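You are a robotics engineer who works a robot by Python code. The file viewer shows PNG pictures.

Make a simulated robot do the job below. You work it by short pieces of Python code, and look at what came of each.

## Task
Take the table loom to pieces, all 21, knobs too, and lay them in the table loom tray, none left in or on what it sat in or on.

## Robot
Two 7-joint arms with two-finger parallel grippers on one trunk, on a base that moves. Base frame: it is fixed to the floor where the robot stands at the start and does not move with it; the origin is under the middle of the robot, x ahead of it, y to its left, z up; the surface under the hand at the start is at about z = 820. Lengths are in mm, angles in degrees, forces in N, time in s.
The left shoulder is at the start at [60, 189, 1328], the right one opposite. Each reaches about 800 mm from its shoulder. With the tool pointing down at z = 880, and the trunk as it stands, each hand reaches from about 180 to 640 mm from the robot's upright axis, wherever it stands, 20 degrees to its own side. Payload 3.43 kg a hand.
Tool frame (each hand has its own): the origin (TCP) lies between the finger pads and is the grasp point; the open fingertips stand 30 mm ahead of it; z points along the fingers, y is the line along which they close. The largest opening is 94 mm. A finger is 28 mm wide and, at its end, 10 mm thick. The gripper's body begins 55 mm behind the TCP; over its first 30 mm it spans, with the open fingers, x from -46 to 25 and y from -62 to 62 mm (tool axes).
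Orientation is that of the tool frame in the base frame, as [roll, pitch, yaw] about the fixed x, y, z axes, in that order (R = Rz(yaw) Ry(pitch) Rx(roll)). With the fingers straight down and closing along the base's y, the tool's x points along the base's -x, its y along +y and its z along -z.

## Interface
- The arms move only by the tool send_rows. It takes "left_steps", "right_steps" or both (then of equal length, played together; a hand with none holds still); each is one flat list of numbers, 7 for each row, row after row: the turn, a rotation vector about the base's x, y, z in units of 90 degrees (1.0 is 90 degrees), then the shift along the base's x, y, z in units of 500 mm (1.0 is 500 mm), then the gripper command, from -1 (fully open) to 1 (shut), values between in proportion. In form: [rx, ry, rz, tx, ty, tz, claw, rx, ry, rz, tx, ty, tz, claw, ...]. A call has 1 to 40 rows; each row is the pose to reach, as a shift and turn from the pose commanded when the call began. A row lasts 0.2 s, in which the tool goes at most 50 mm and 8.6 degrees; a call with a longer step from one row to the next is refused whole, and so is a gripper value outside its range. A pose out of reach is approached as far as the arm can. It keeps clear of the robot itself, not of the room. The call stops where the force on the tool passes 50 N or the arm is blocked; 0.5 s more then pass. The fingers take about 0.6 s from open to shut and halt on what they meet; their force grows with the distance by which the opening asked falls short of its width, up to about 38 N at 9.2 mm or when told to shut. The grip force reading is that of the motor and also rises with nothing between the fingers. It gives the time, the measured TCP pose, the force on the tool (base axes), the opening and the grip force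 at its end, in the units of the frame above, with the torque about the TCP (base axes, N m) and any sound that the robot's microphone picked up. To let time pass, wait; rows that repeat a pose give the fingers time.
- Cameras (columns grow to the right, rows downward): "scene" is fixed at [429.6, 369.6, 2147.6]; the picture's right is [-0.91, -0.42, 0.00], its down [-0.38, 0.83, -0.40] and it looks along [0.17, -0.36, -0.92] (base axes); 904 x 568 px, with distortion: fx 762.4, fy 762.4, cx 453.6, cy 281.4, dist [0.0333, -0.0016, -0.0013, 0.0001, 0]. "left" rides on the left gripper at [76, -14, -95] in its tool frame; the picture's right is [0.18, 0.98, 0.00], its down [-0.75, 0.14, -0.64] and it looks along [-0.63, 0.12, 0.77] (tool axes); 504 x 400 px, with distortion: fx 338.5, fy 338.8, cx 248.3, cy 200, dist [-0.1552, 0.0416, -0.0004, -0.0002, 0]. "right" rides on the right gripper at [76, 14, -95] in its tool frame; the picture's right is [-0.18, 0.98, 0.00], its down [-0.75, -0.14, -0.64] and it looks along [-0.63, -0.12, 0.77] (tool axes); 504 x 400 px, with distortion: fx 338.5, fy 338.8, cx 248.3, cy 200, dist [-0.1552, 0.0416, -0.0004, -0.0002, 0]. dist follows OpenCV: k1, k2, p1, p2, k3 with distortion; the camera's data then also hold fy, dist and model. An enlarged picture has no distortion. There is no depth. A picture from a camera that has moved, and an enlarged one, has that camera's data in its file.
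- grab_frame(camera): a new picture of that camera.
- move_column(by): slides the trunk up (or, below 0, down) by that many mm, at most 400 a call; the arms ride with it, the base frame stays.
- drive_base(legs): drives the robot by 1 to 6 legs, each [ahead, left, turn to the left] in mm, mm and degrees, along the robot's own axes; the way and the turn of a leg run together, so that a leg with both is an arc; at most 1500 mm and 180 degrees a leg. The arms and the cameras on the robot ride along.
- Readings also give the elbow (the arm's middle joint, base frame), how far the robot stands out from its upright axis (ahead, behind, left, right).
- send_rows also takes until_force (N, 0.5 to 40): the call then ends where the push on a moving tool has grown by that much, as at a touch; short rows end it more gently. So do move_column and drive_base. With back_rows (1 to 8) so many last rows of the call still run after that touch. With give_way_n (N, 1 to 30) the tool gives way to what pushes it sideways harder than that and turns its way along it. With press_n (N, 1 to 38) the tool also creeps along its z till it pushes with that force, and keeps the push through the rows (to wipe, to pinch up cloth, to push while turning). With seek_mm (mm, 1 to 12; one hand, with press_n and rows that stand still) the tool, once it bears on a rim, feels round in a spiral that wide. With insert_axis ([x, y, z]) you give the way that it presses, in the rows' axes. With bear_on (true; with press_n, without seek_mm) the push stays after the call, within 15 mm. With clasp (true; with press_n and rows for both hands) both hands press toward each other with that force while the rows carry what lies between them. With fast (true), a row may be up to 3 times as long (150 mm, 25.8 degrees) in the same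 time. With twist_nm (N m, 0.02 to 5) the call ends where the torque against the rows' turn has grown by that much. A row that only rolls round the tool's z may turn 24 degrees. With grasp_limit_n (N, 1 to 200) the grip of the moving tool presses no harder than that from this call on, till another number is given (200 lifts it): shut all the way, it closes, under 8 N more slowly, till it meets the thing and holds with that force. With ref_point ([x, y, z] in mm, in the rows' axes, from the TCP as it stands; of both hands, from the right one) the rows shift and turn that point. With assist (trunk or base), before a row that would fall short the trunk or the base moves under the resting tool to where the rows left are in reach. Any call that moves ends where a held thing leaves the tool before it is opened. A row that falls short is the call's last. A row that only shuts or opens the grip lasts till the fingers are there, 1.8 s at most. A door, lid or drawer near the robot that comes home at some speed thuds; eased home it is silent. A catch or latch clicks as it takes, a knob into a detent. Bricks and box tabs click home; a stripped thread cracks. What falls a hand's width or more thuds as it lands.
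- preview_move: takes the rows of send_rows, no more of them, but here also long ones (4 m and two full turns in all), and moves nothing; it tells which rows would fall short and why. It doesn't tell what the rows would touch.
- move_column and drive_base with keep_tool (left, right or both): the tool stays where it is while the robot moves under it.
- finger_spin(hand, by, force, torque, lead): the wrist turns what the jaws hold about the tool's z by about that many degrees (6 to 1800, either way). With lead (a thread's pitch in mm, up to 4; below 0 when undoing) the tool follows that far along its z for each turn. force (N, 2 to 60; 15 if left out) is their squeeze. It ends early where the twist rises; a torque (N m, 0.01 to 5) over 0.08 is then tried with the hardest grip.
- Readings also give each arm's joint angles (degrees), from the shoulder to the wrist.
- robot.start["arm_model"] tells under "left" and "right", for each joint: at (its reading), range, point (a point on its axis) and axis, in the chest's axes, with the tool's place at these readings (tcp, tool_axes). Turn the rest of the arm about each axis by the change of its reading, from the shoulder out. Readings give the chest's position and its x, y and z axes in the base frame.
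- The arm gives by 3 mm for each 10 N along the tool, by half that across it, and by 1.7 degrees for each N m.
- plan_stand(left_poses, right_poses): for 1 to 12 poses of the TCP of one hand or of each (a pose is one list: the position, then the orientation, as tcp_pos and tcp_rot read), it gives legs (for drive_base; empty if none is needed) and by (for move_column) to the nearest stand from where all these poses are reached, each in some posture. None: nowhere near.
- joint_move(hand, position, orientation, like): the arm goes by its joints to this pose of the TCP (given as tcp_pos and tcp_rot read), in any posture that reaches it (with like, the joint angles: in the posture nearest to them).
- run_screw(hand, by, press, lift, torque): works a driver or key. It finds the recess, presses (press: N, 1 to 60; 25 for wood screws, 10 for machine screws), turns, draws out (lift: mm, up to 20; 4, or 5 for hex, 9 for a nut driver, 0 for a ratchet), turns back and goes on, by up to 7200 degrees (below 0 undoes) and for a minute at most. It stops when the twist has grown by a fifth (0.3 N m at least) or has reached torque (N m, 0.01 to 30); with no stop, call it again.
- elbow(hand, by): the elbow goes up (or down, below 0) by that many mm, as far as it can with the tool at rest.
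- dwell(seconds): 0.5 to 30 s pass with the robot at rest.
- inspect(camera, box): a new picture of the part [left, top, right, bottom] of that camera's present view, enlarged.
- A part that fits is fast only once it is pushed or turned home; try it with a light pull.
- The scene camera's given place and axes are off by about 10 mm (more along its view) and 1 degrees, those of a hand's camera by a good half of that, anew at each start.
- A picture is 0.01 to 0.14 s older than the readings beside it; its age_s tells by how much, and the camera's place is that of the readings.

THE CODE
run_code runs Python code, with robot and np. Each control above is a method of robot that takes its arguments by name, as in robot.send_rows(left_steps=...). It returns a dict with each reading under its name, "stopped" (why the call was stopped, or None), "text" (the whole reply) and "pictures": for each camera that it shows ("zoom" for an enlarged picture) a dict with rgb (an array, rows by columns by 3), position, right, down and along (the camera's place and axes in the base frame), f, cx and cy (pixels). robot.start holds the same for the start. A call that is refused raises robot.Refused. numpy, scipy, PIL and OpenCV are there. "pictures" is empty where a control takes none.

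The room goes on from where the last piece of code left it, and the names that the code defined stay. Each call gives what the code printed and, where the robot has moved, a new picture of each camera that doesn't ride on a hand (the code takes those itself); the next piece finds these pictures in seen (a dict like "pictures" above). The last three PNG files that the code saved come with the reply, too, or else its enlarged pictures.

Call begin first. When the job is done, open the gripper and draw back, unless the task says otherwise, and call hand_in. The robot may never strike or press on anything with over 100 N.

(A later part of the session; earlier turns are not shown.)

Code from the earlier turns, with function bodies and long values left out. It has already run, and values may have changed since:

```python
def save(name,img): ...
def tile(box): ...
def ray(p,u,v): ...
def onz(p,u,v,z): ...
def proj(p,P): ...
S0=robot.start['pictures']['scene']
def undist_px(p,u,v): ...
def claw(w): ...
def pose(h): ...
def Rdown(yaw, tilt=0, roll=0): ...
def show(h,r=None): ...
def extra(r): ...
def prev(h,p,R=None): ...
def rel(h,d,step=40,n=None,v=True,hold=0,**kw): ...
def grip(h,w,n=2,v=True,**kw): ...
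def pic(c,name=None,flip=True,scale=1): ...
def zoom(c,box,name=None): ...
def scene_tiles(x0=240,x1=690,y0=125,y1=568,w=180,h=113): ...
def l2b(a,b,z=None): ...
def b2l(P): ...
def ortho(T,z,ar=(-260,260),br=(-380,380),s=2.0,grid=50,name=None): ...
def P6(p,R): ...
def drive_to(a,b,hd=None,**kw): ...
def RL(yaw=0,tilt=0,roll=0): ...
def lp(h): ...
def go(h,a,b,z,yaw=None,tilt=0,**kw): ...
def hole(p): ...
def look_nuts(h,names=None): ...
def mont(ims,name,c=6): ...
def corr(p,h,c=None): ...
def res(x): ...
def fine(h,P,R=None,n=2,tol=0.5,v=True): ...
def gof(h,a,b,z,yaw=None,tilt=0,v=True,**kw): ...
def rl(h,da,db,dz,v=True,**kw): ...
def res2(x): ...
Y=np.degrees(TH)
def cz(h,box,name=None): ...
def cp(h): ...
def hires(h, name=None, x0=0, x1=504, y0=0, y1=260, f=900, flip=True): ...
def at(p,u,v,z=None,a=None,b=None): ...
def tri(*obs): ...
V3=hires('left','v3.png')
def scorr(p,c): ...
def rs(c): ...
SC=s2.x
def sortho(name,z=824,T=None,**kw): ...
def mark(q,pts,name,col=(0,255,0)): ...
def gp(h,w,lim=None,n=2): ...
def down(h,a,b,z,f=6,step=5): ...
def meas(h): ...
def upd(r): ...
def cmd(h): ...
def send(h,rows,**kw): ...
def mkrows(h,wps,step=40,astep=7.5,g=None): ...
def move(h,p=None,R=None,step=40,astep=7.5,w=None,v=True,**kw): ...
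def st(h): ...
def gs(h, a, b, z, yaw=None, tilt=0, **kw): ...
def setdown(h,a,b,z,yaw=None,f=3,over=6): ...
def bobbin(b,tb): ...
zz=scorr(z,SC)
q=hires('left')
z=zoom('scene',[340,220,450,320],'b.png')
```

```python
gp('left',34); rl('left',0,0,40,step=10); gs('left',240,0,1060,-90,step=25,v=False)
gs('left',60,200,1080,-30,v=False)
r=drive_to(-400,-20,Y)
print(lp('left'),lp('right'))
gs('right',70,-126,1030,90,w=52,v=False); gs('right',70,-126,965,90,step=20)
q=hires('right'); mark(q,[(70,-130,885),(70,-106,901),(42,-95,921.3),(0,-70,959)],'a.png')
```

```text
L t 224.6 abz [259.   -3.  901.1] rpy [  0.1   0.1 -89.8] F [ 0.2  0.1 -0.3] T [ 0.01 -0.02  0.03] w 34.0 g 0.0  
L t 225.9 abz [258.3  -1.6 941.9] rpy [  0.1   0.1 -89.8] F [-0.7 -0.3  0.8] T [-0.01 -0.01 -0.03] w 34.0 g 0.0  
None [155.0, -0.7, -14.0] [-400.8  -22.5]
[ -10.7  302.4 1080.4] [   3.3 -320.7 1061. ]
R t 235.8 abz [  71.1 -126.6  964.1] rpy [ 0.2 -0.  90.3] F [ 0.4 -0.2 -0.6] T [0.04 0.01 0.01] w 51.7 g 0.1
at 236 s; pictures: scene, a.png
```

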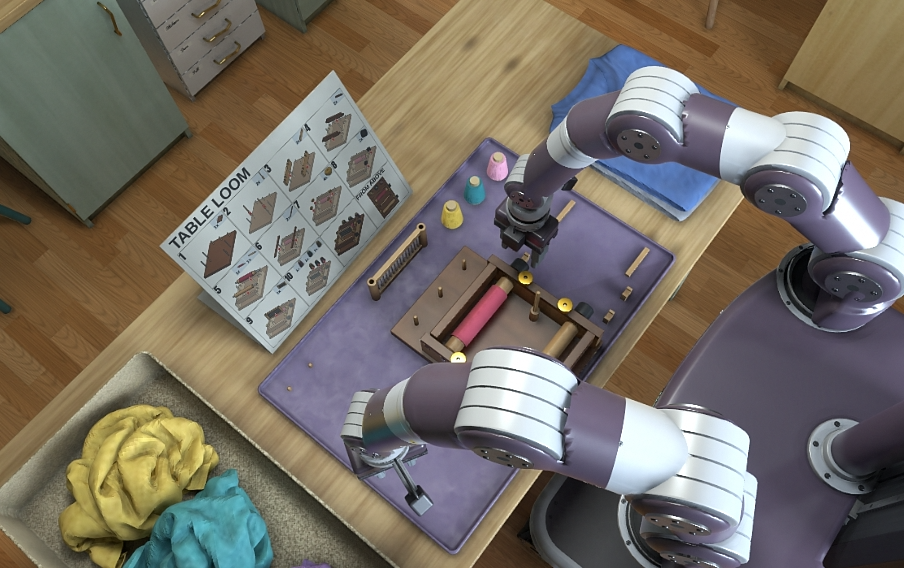

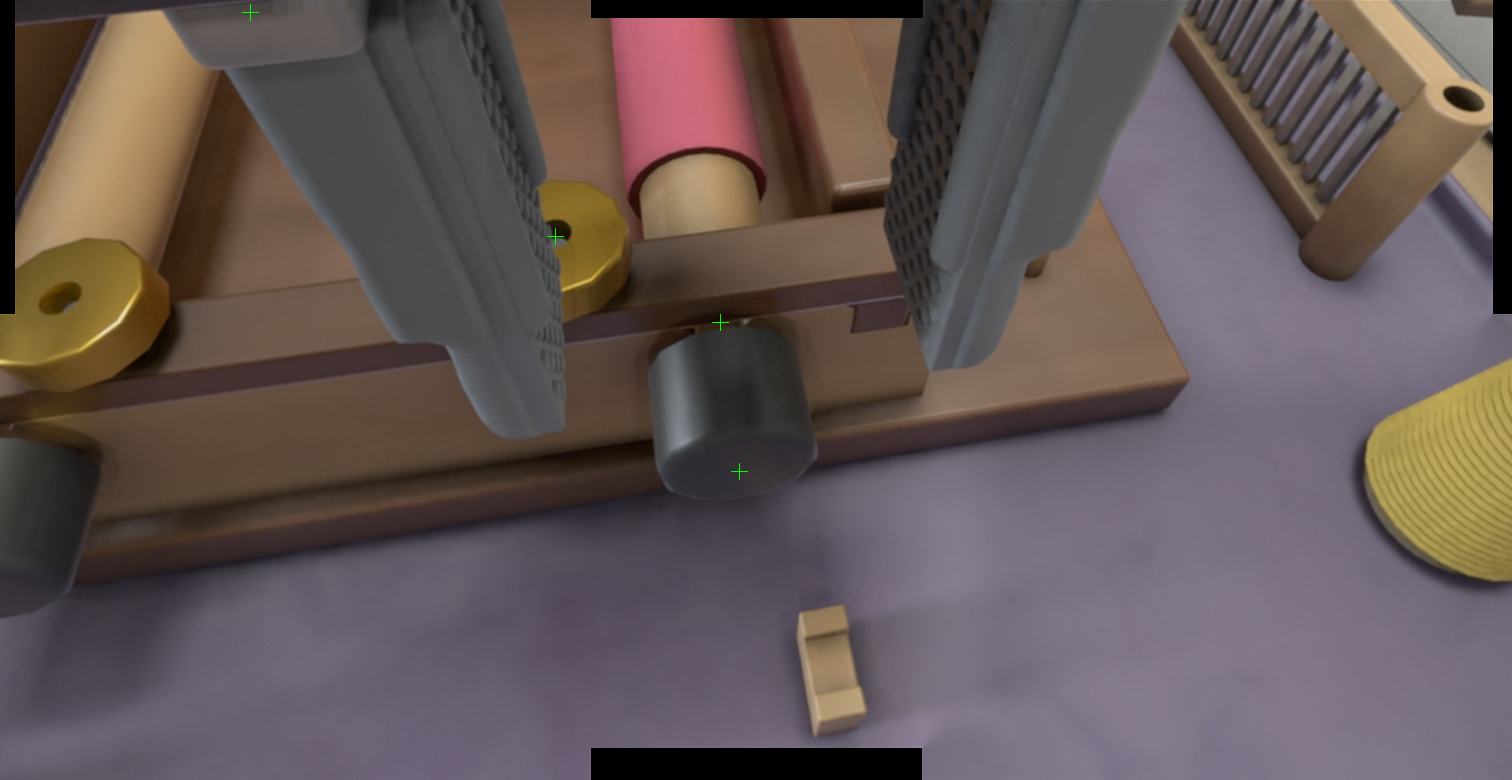

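```python
r=move('right',l2b(69.5,-125,904),RL(90),step=4,until_force=5)
assert not r['stopped']
gp('right',0,200,n=3)
rl('right',0,-8,0,step=0.7,until_force=5)
q=hires('right','a.png')
```

```text
R t 239.5 abz [  69.9 -124.9  904.4] rpy [-0.1 -0.2 89.9] F [ 0.5 -0.4  0.4] T [-0.02 -0.   -0.01] w 51.7 g 0.0  
R t 240.4 abz [  70.1 -125.1  904.6] rpy [ 0.3 -0.1 89.8] F [-0.4 -0.2  0.3] T [ 0.04  0.01 -0.03] w 30.4 g 38.0  
R t 242.4 abz [  70.5 -127.6  904.2] rpy [ 0.2  0.  89.8] F [-0.1 -0.1  0.2] T [ 0.02  0.01 -0.04] w 30.4 g 38.4 stopped in row 7 (right hand): the force on the tool changed by as much as was asked; the commanded pose now l {'heard': 'pop'}
at 242 s; pictures: scene, a.png
```

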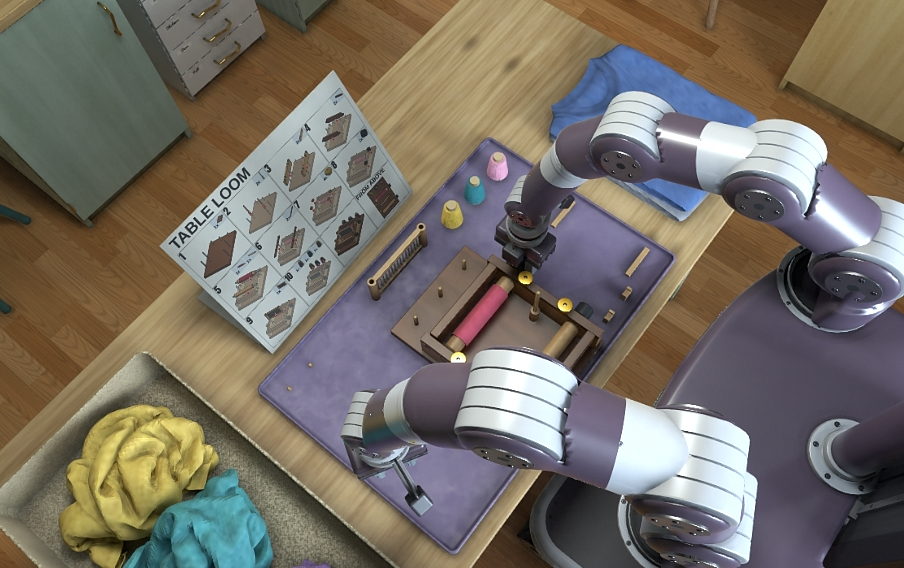

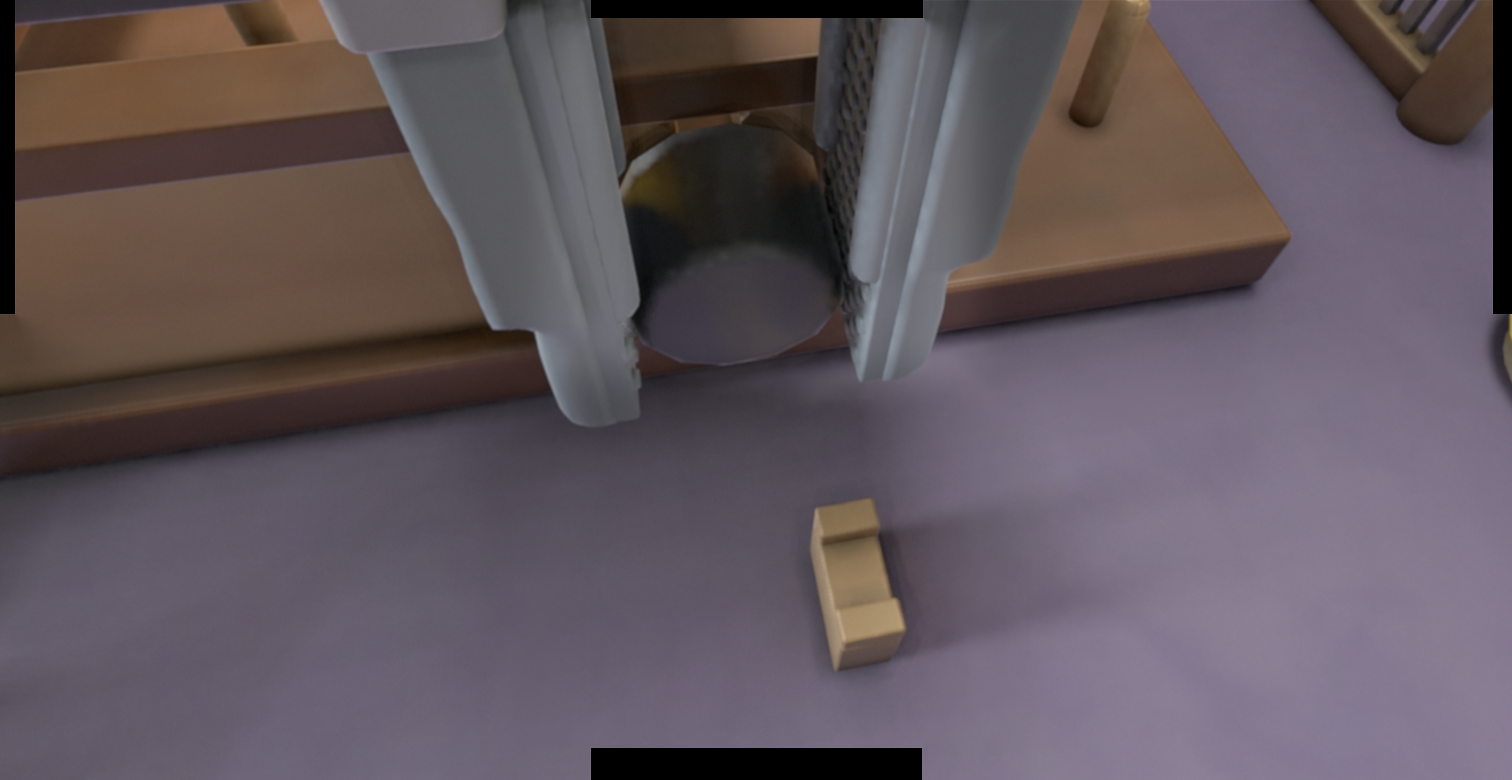

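```python
r=rl('right',0,-35,0,step=1.5,until_force=5)
q=hires('right'); mark(q,[(190,-110,844),(160,-70,844)],'a.png'); z=zoom('scene',[470,220,600,330],'b.png')
```

```text
R t 247.7 abz [  70.2 -164.1  903.8] rpy [ 0.2 -0.  89.8] F [-0.1 -0.1  0.3] T [ 0.01 -0.01  0.03] w 30.4 g 37.3
at 248 s; pictures: scene, a.png, b.png
```

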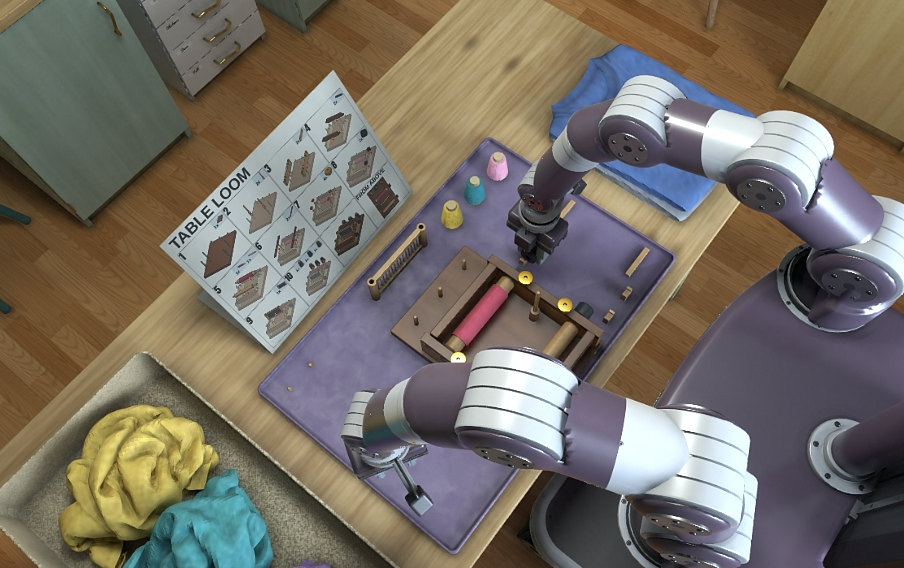

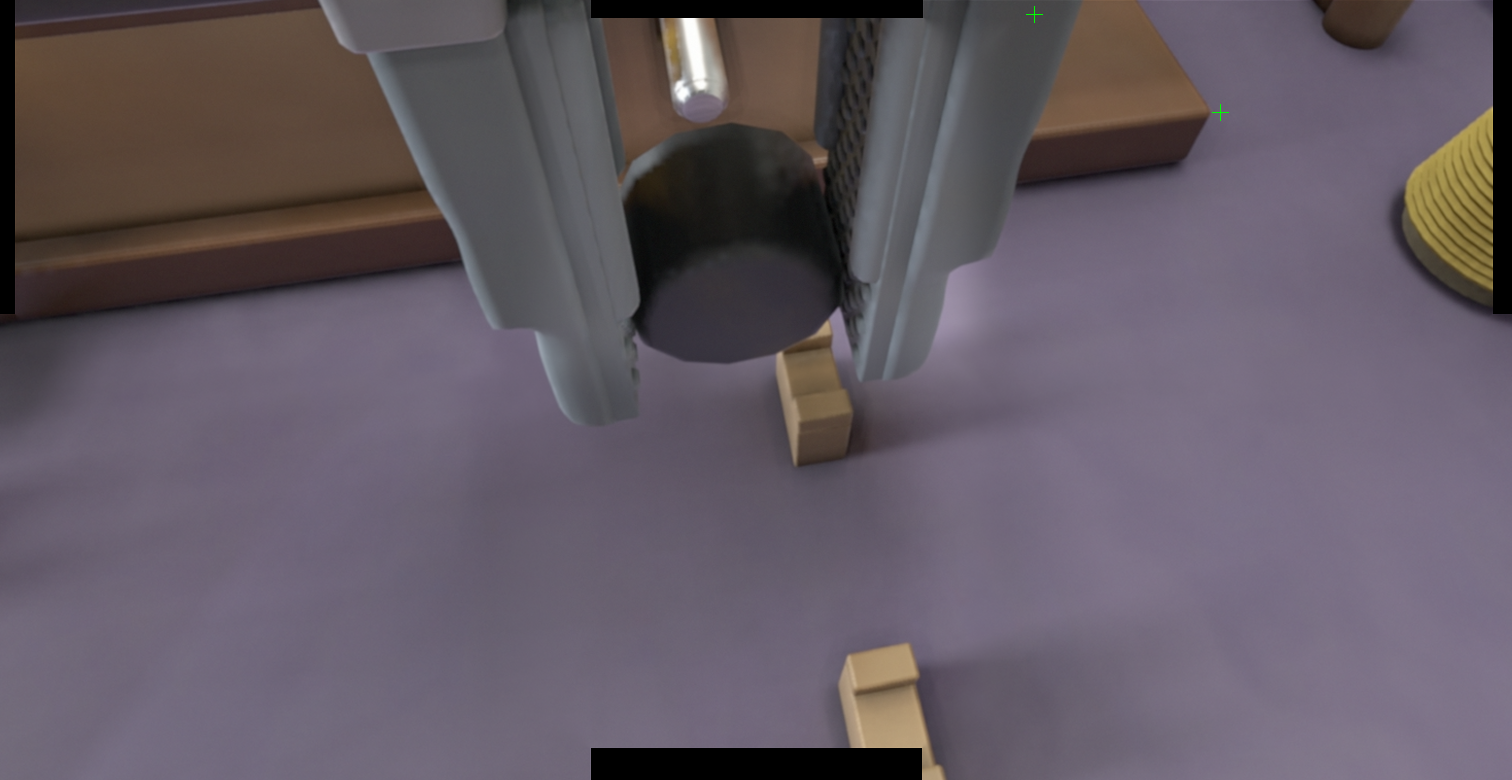

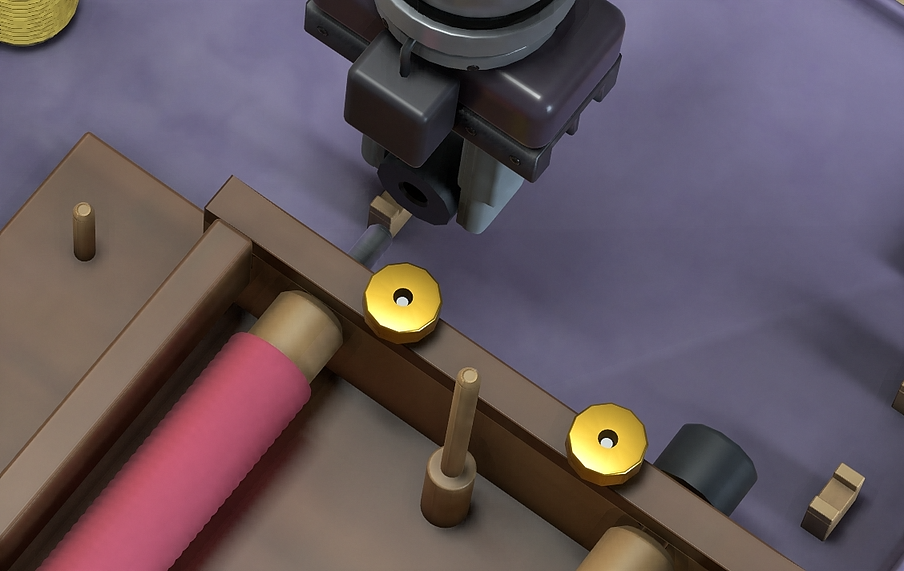

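```python
rl('right',0,0,40,step=20,v=False)
gs('right',165,-290,930,90,step=30,v=False)
r=setdown('right',165,-290,859,90,over=4); assert r['stopped']
gp('right',42); rl('right',0,0,70,step=12)
q=hires('right','a.png')
gs('right',-70,-135,990,90,w=52,v=False); gs('right',-70,-125,955,90,step=20)
q=hires('right'); mark(q,[(-70,-129,885),(-70,-106,901),(-42,-95,921.3)],'b.png')
```

```text
R t 254.2 abz [ 163.3 -290.2  860.2] rpy [-0.1  0.2 90.4] F [ 0.1 -1.2  1.2] T [-0.    0.01  0.  ] w 30.4 g 37.6 stopped in row 8 (right hand): the force on the tool changed by as much as was asked; the commanded pose now l 
R t 255.1 abz [ 164.2 -291.4  861. ] rpy [-0.   0.2 90.4] F [-0.  -0.1  0.2] T [-0.01 -0.01 -0.01] w 41.9 g 0.0  
R t 256.6 abz [ 166.5 -290.3  933.1] rpy [-0.1  0.2 90.4] F [ 0.5  0.1 -0.1] T [0.   0.02 0.  ] w 41.9 g 0.0  
R t 259.8 abz [ -71.  -124.4  955.3] rpy [-0.1  0.  89.8] F [-0.6 -0.6  0.1] T [0.02 0.01 0.  ] w 51.4 g 0.0
at 260 s; pictures: scene, a.png, b.png
```

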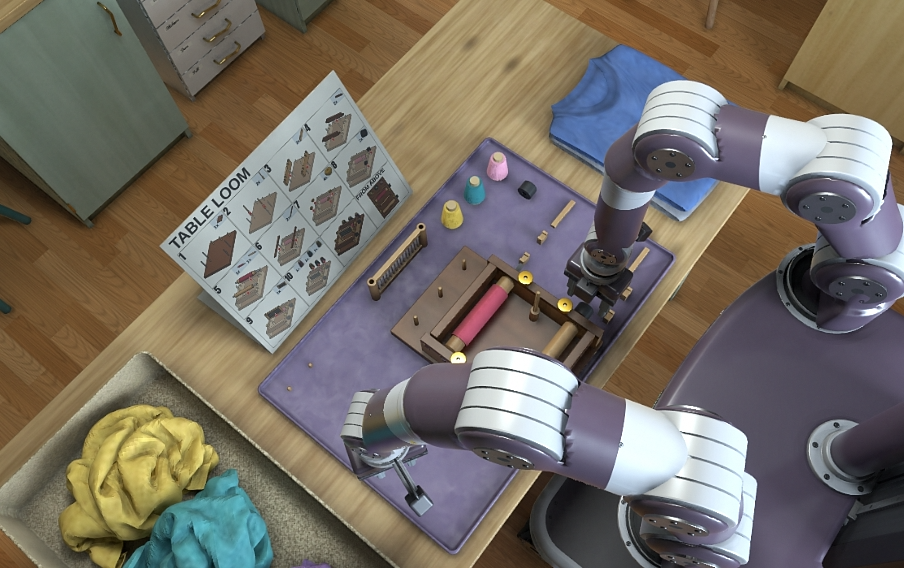

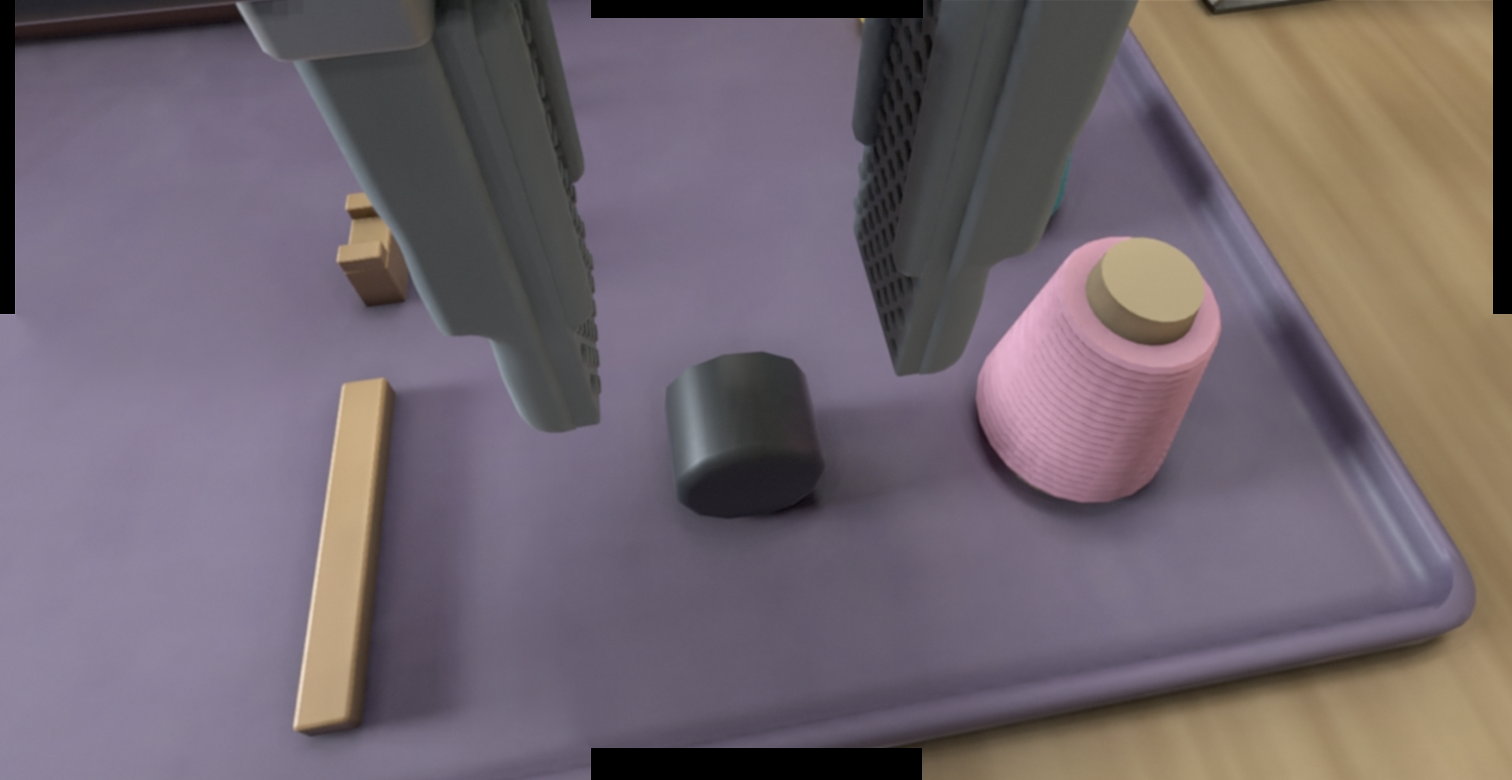

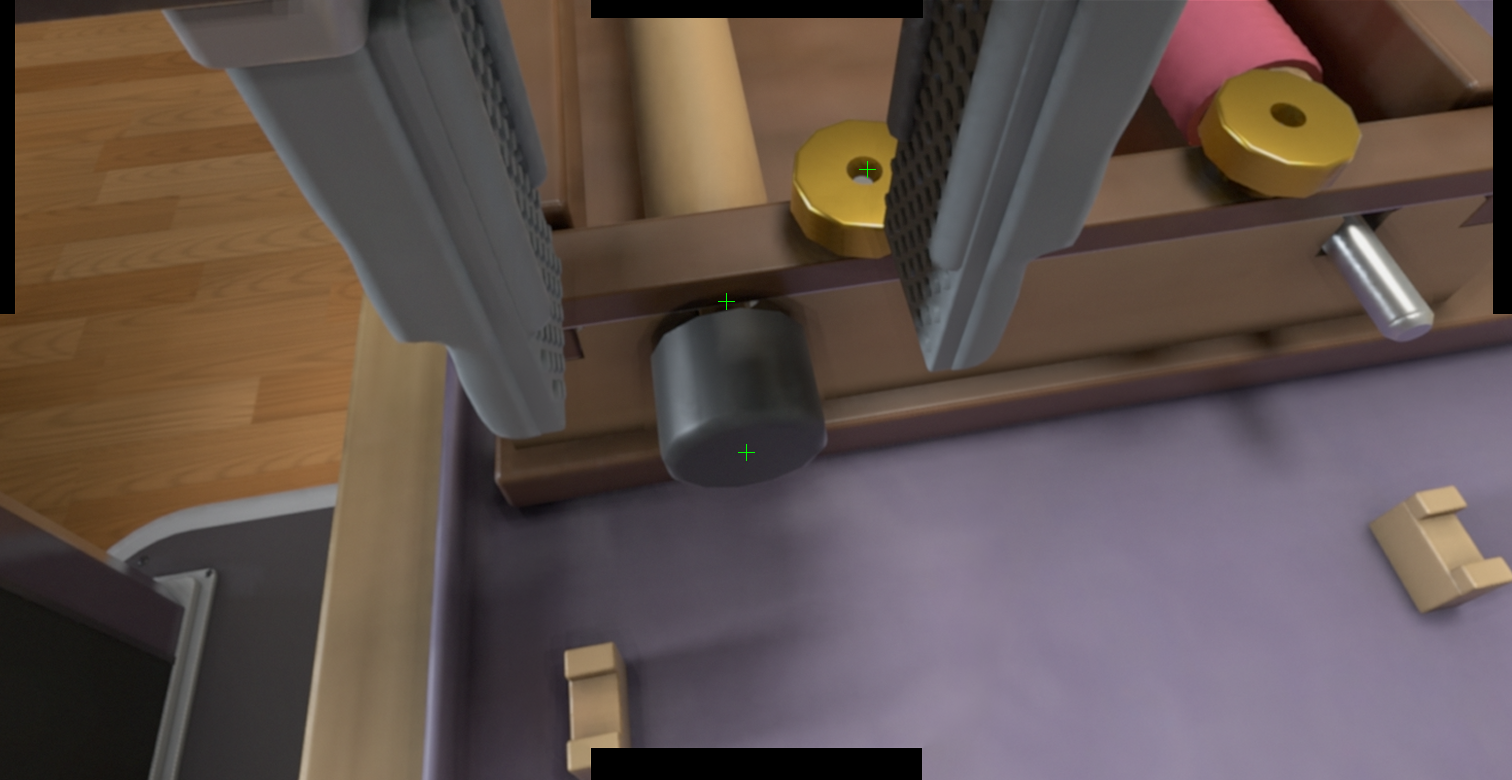

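```python
r=move('right',l2b(-70,-125.5,904),RL(90),step=4,until_force=5)
assert not r['stopped']
gp('right',0,200,n=3)
r=rl('right',0,-8,0,step=0.7,until_force=6)
b=lp('right')[1]
r=rl('right',0,-163-b,0,step=1.5,until_force=6)
q=hires('right','a.png')
```

```text
R t 263.4 abz [ -70.3 -126.5  904.5] rpy [-0.1 -0.1 89.8] F [ 0.8 -0.8 -0.6] T [ 0.02  0.01 -0.02] w 51.4 g 0.0  
R t 264.4 abz [ -70.7 -126.9  904.8] rpy [-0.  -0.1 89.9] F [0.  0.  0.2] T [0.01 0.01 0.04] w 30.8 g 37.4  
R t 266.4 abz [ -69.8 -129.   904.7] rpy [-0.1 -0.1 89.9] F [-1.6 -0.8 -0.1] T [0.03 0.02 0.03] w 30.8 g 37.5 stopped in row 7 (right hand): the force on the tool changed by as much as was asked; the commanded pose now l {'heard': 'pop'}
R t 271.4 abz [ -70.1 -164.7  905.3] rpy [-0.1 -0.1 89.9] F [-0.4 -0.   1. ] T [0.02 0.03 0.01] w 30.8 g 37.9
at 271 s; pictures: scene, a.png
```

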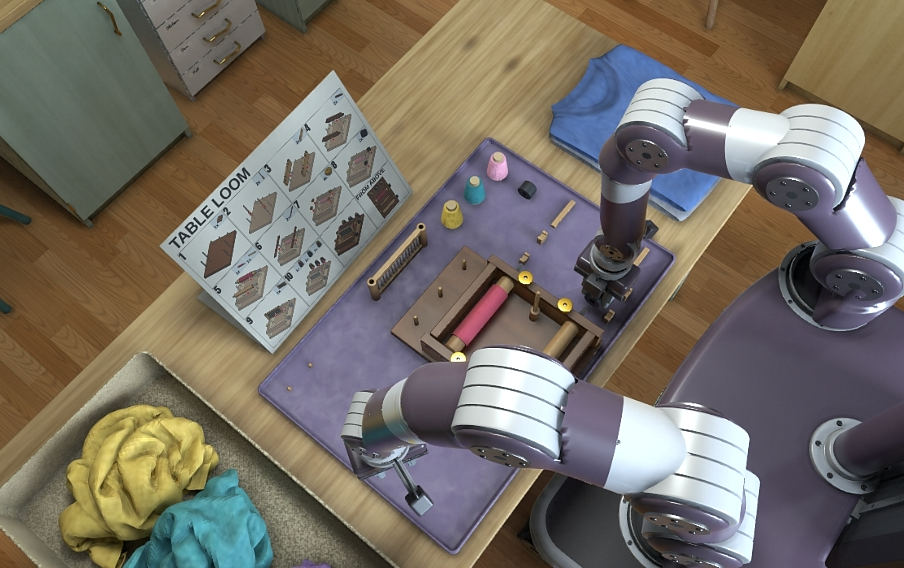

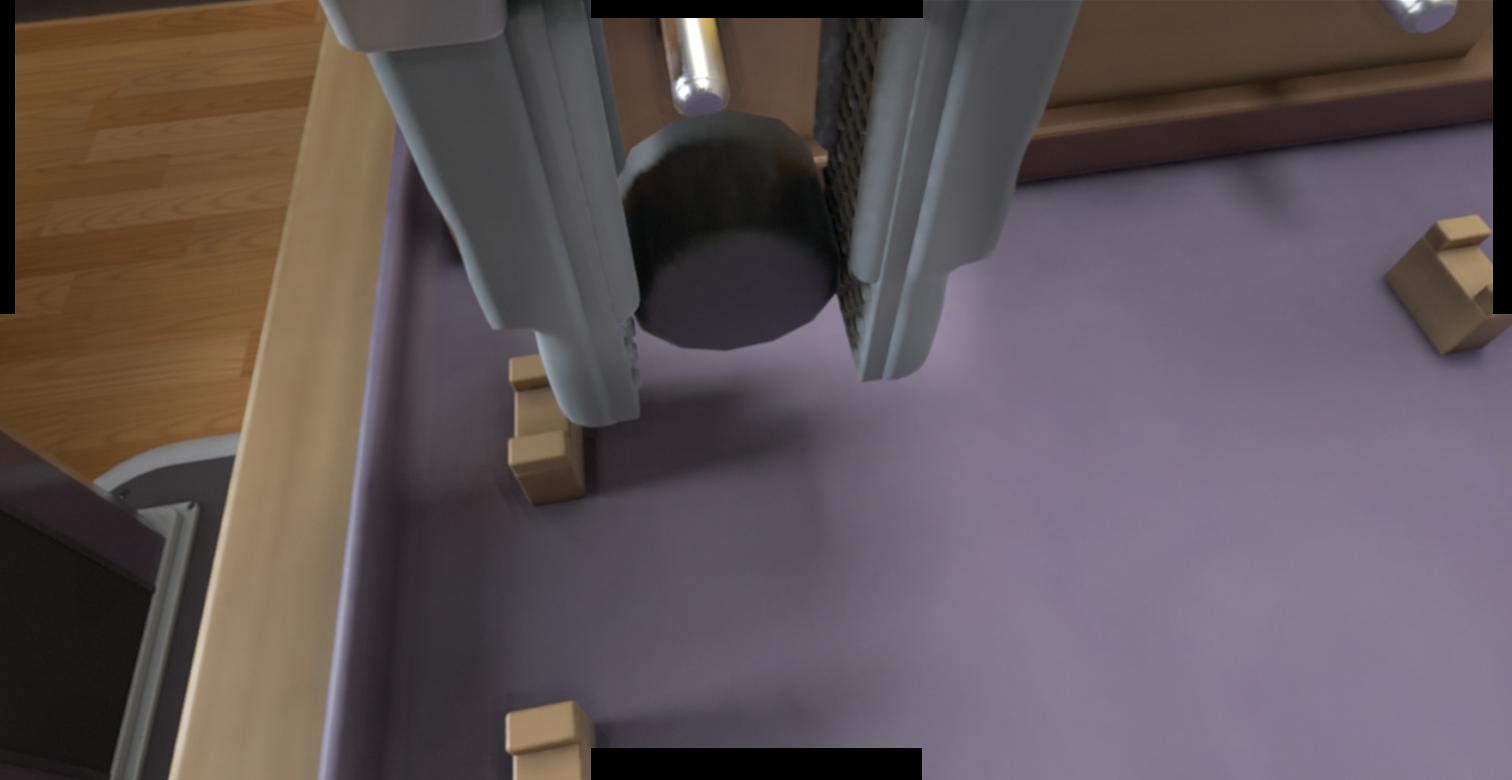

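```python
rl('right',0,-15,40,step=20,v=False)
gs('right',165,-235,935,90,step=30,v=False)
r=setdown('right',165,-235,860,90,over=4); assert r['stopped']
gp('right',42); rl('right',0,0,90,step=12)
gs('right',20,-330,1060,0,w=60)
S0c=scorr(S0,SC)
for z in (900,930,960,990): print(z,at(S0c,150,353,z=z),at(S0c,385,565,z=z),at(V3,300,130,z=z),at(V3,60,490,z=z))
print(at(V3,420,290,z=820),at(V3,175,775,z=820))
```

```text
R t 278.6 abz [ 165.6 -236.7  861.1] rpy [-0.1 -0.1 89.9] F [-0.2 -0.  -0.7] T [-0.01  0.06  0.  ] w 30.8 g 38.0 stopped in row 10 (right hand): the force on the tool changed by as much as was asked; the commanded pose now  
R t 279.4 abz [ 164.6 -235.2  860.8] rpy [-0.  -0.1 89.9] F [-0.4  0.2  0.1] T [-0.03  0.    0.  ] w 41.8 g 0.0  
R t 281.4 abz [ 164.1 -237.1  951.7] rpy [-0.1 -0.1 89.9] F [-0.5 -0.2 -0.3] T [-0.03  0.02  0.  ] w 41.8 g 0.1  
R t 284.4 abz [  20.9 -329.5 1060. ] rpy [0.3 0.3 0.3] F [ 0.7 -1.2  0.5] T [-0.03  0.    0.03] w 59.9 g 0.0  
900 [472.1 406.9 900. ] [-68.7 416.7 900. ] [216.1 423.  900. ] [100.1 420.7 900. ]
930 [455.4 406.6 930. ] [-72.4 416.2 930. ] [192.3 396.5 930. ] [ 93.2 394.5 930. ]
960 [438.6 406.3 960. ] [-76.1 415.6 960. ] [168.6 370.  960. ] [ 86.3 368.4 960. ]
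990 [421.9 406.  990. ] [-79.8 415.1 990. ] [144.8 343.5 990. ] [ 79.4 342.2 990. ]
[210.7 406.7 820. ] [ 54.5 407.1 820. ]
at 284 s; pictures: scene
```

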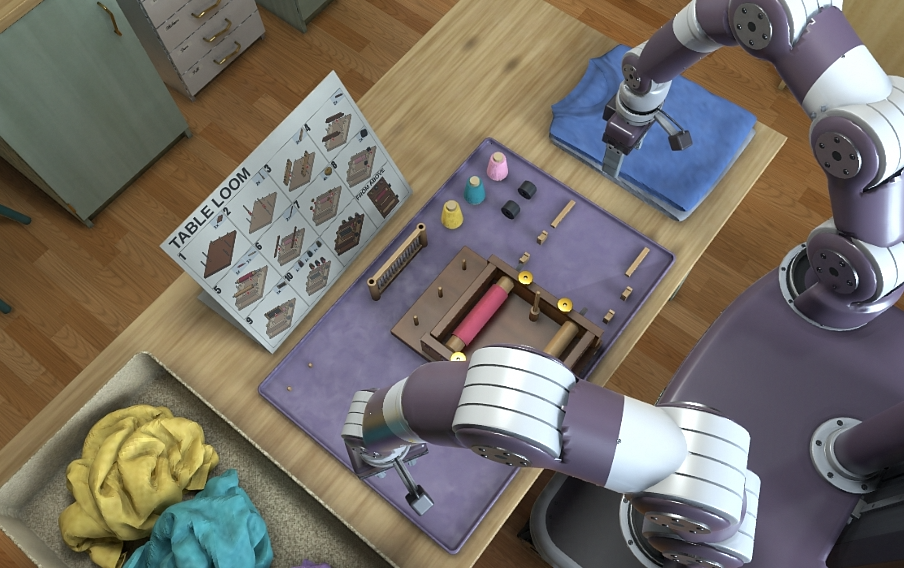

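```python
r=drive_to(-332,10,Y)
gs('left',200,272,990,0,w=60)
q=hires('left'); mark(q,[(265,300,832),(265,245,832)],'a.png'); V7=q
for P in [(265,300,925),(265,245,925),(0,-70,945),(0,-70,1050)]: print(P,prev('left',l2b(*P),RL(0))[:200])
gs('left',0,70,1040,0,w=36,v=False); gs('left',0,70,1005,0,step=20)
q=hires('left'); mark(q,[(0,70,959),(0,70,880),(0,70,844),(42,95,921.3)],'b.png')
```

```text
None [229.5, 14.3, -13.8] [-332.2   10.1]
L t 287.9 abz [197.9 271.9 989.9] rpy [0.  0.  0.2] F [-0.   0.6  0.2] T [-0.03 -0.04 -0.01] w 60.1 g 0.1  
(265, 300, 925) every row is in reach
(265, 245, 925) every row is in reach
(0, -70, 945) every row is in reach
(0, -70, 1050) every row is in reach
L t 291.0 abz [  -0.7   71.3 1006.5] rpy [0.1 0.1 0.2] F [-0.3  0.   0.1] T [-0.03 -0.02  0.02] w 36.1 g 0.1
at 291 s; pictures: scene, a.png, b.png
```

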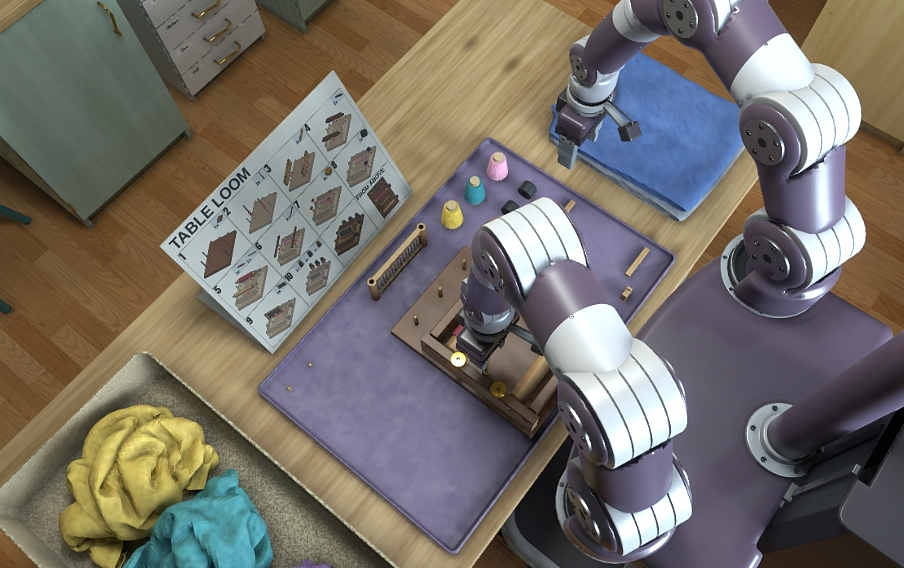

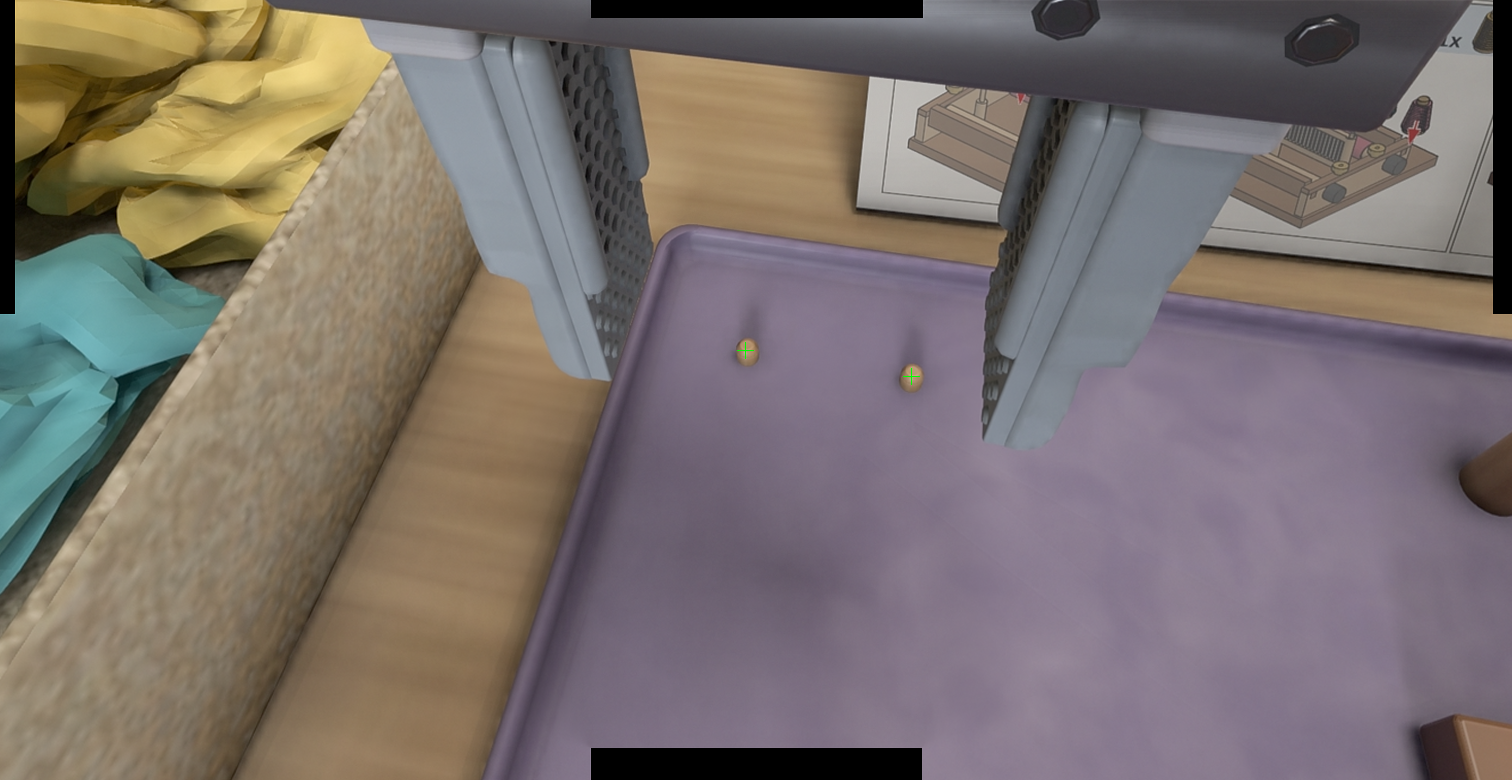

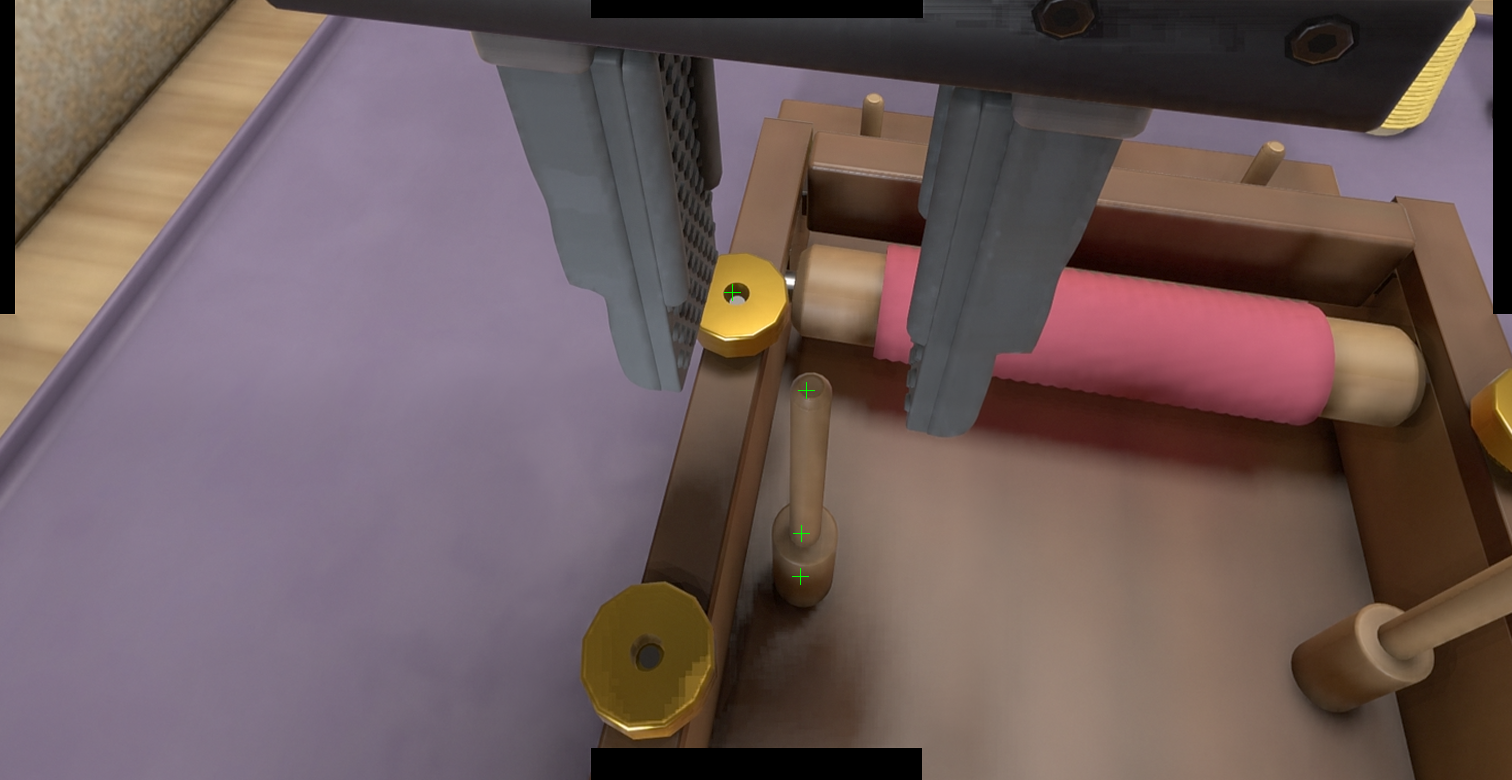

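```python
print(at(V7,747,345,z=834),at(V7,912,371,z=834),tri((V7,747,345),(V3,726,197)))
r=move('left',l2b(0,69.7,954),RL(0),step=5,until_force=5); assert not r['stopped']
gp('left',0,20)
r=rl('left',0,0,25,step=2,until_force=8)
q=hires('left','a.png')
```

```text
[265.8 299.3 834. ] [265.6 244.9 834. ] (array([271.9, 301.1, 822.8]), [0.2, 0.2])
L t 293.8 abz [ -1.4  68.4 953.4] rpy [ 0.1  0.1 -0.3] F [ 0.3 -0.5  0.5] T [0.01 0.   0.02] w 36.1 g 0.0  
L t 295.5 abz [  0.2  69.1 955. ] rpy [ 0.1  0.2 -0.4] F [0.2 0.8 0.7] T [ 0.04 -0.07  0.  ] w 7.0 g 29.6  
L t 296.6 abz [ -0.2  68.7 955.2] rpy [ 0.1  0.2 -0.4] F [ 1.   0.5 -0.8] T [-0.01 -0.01  0.04] w 7.0 g 29.5 stopped in row 3 (left hand): the force on the tool changed by as much as was asked; the commanded pose now li {'heard': 'pop'}
at 297 s; pictures: scene, a.png
```

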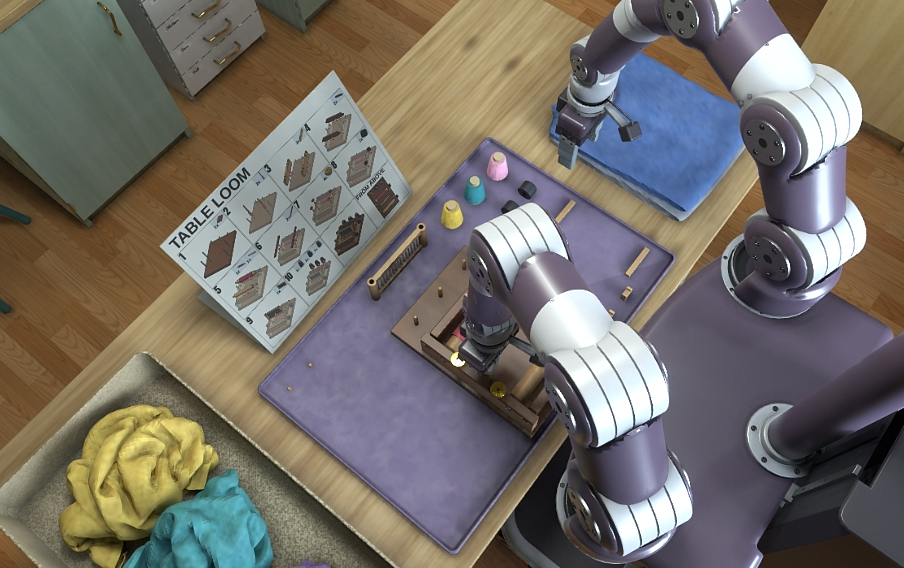

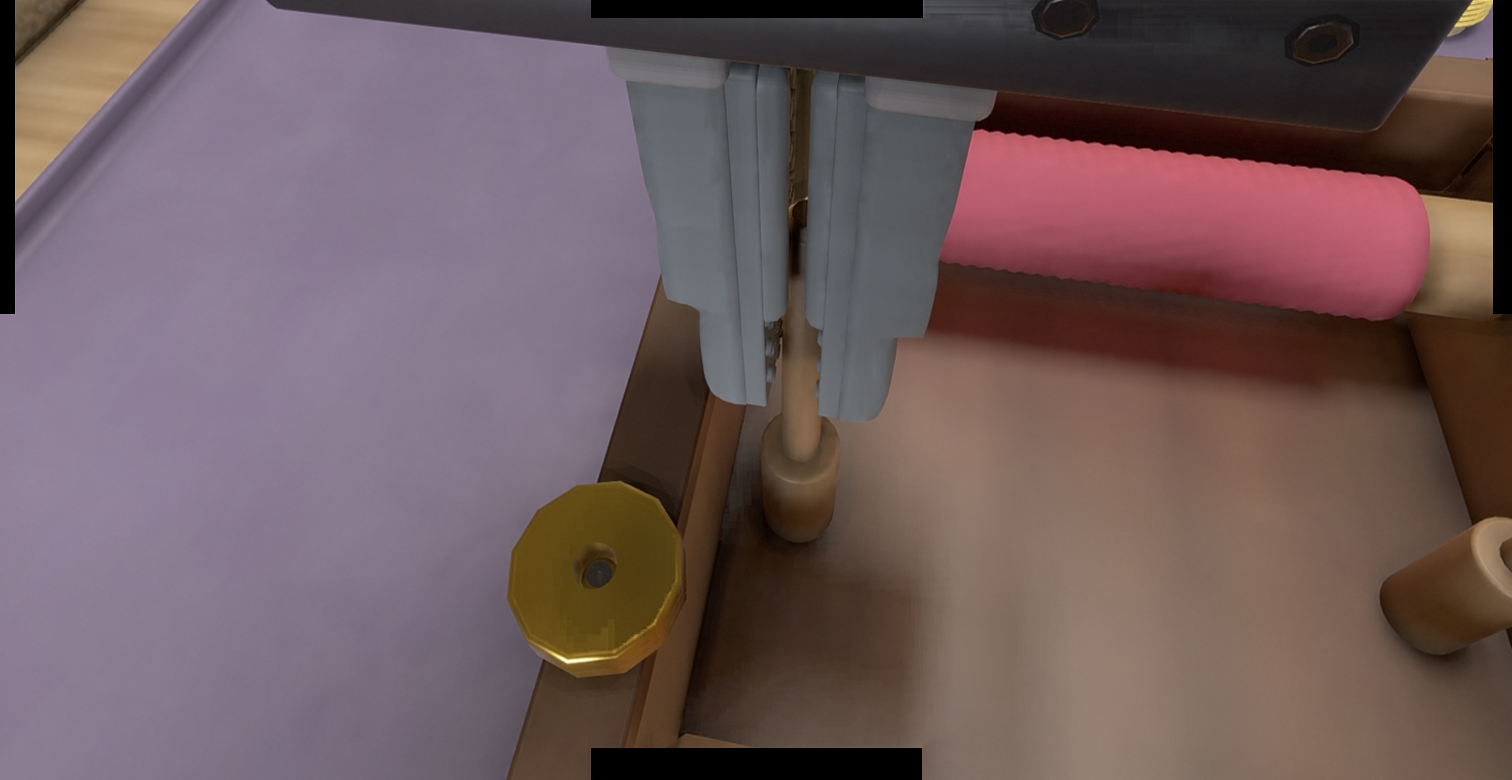

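```python
r=rl('left',0,0,25,step=2,until_force=8); assert not r['stopped']
r=rl('left',0,0,75,step=5,until_force=8); assert not r['stopped']
gs('left',100,200,1055,0,step=30,v=False)
gs('left',265.5,299.5,1000,0,step=25,v=False); gs('left',265.5,299.5,955,0,step=12)
q=hires('left'); mark(q,[(265.5,299.5,834),(265.5,245,834)],'a.png'); z=zoom('scene',[250,340,350,420],'b.png')
```

```text
L t 299.7 abz [ -0.7  67.2 979. ] rpy [ 0.1  0.2 -0.4] F [-0.7 -0.3  1. ] T [-0.01 -0.01 -0.01] w 7.0 g 28.9  
L t 303.2 abz [   0.1   68.8 1054.1] rpy [ 0.1  0.2 -0.4] F [ 0.2  0.9 -0.8] T [-0.    0.05  0.  ] w 7.0 g 30.1  
L t 308.5 abz [266.5 298.9 953.3] rpy [-0.1 -0.2  0.2] F [-0.8  0.6  0.2] T [ 0.01 -0.04  0.05] w 7.0 g 29.9
at 309 s; pictures: scene, a.png, b.png
```

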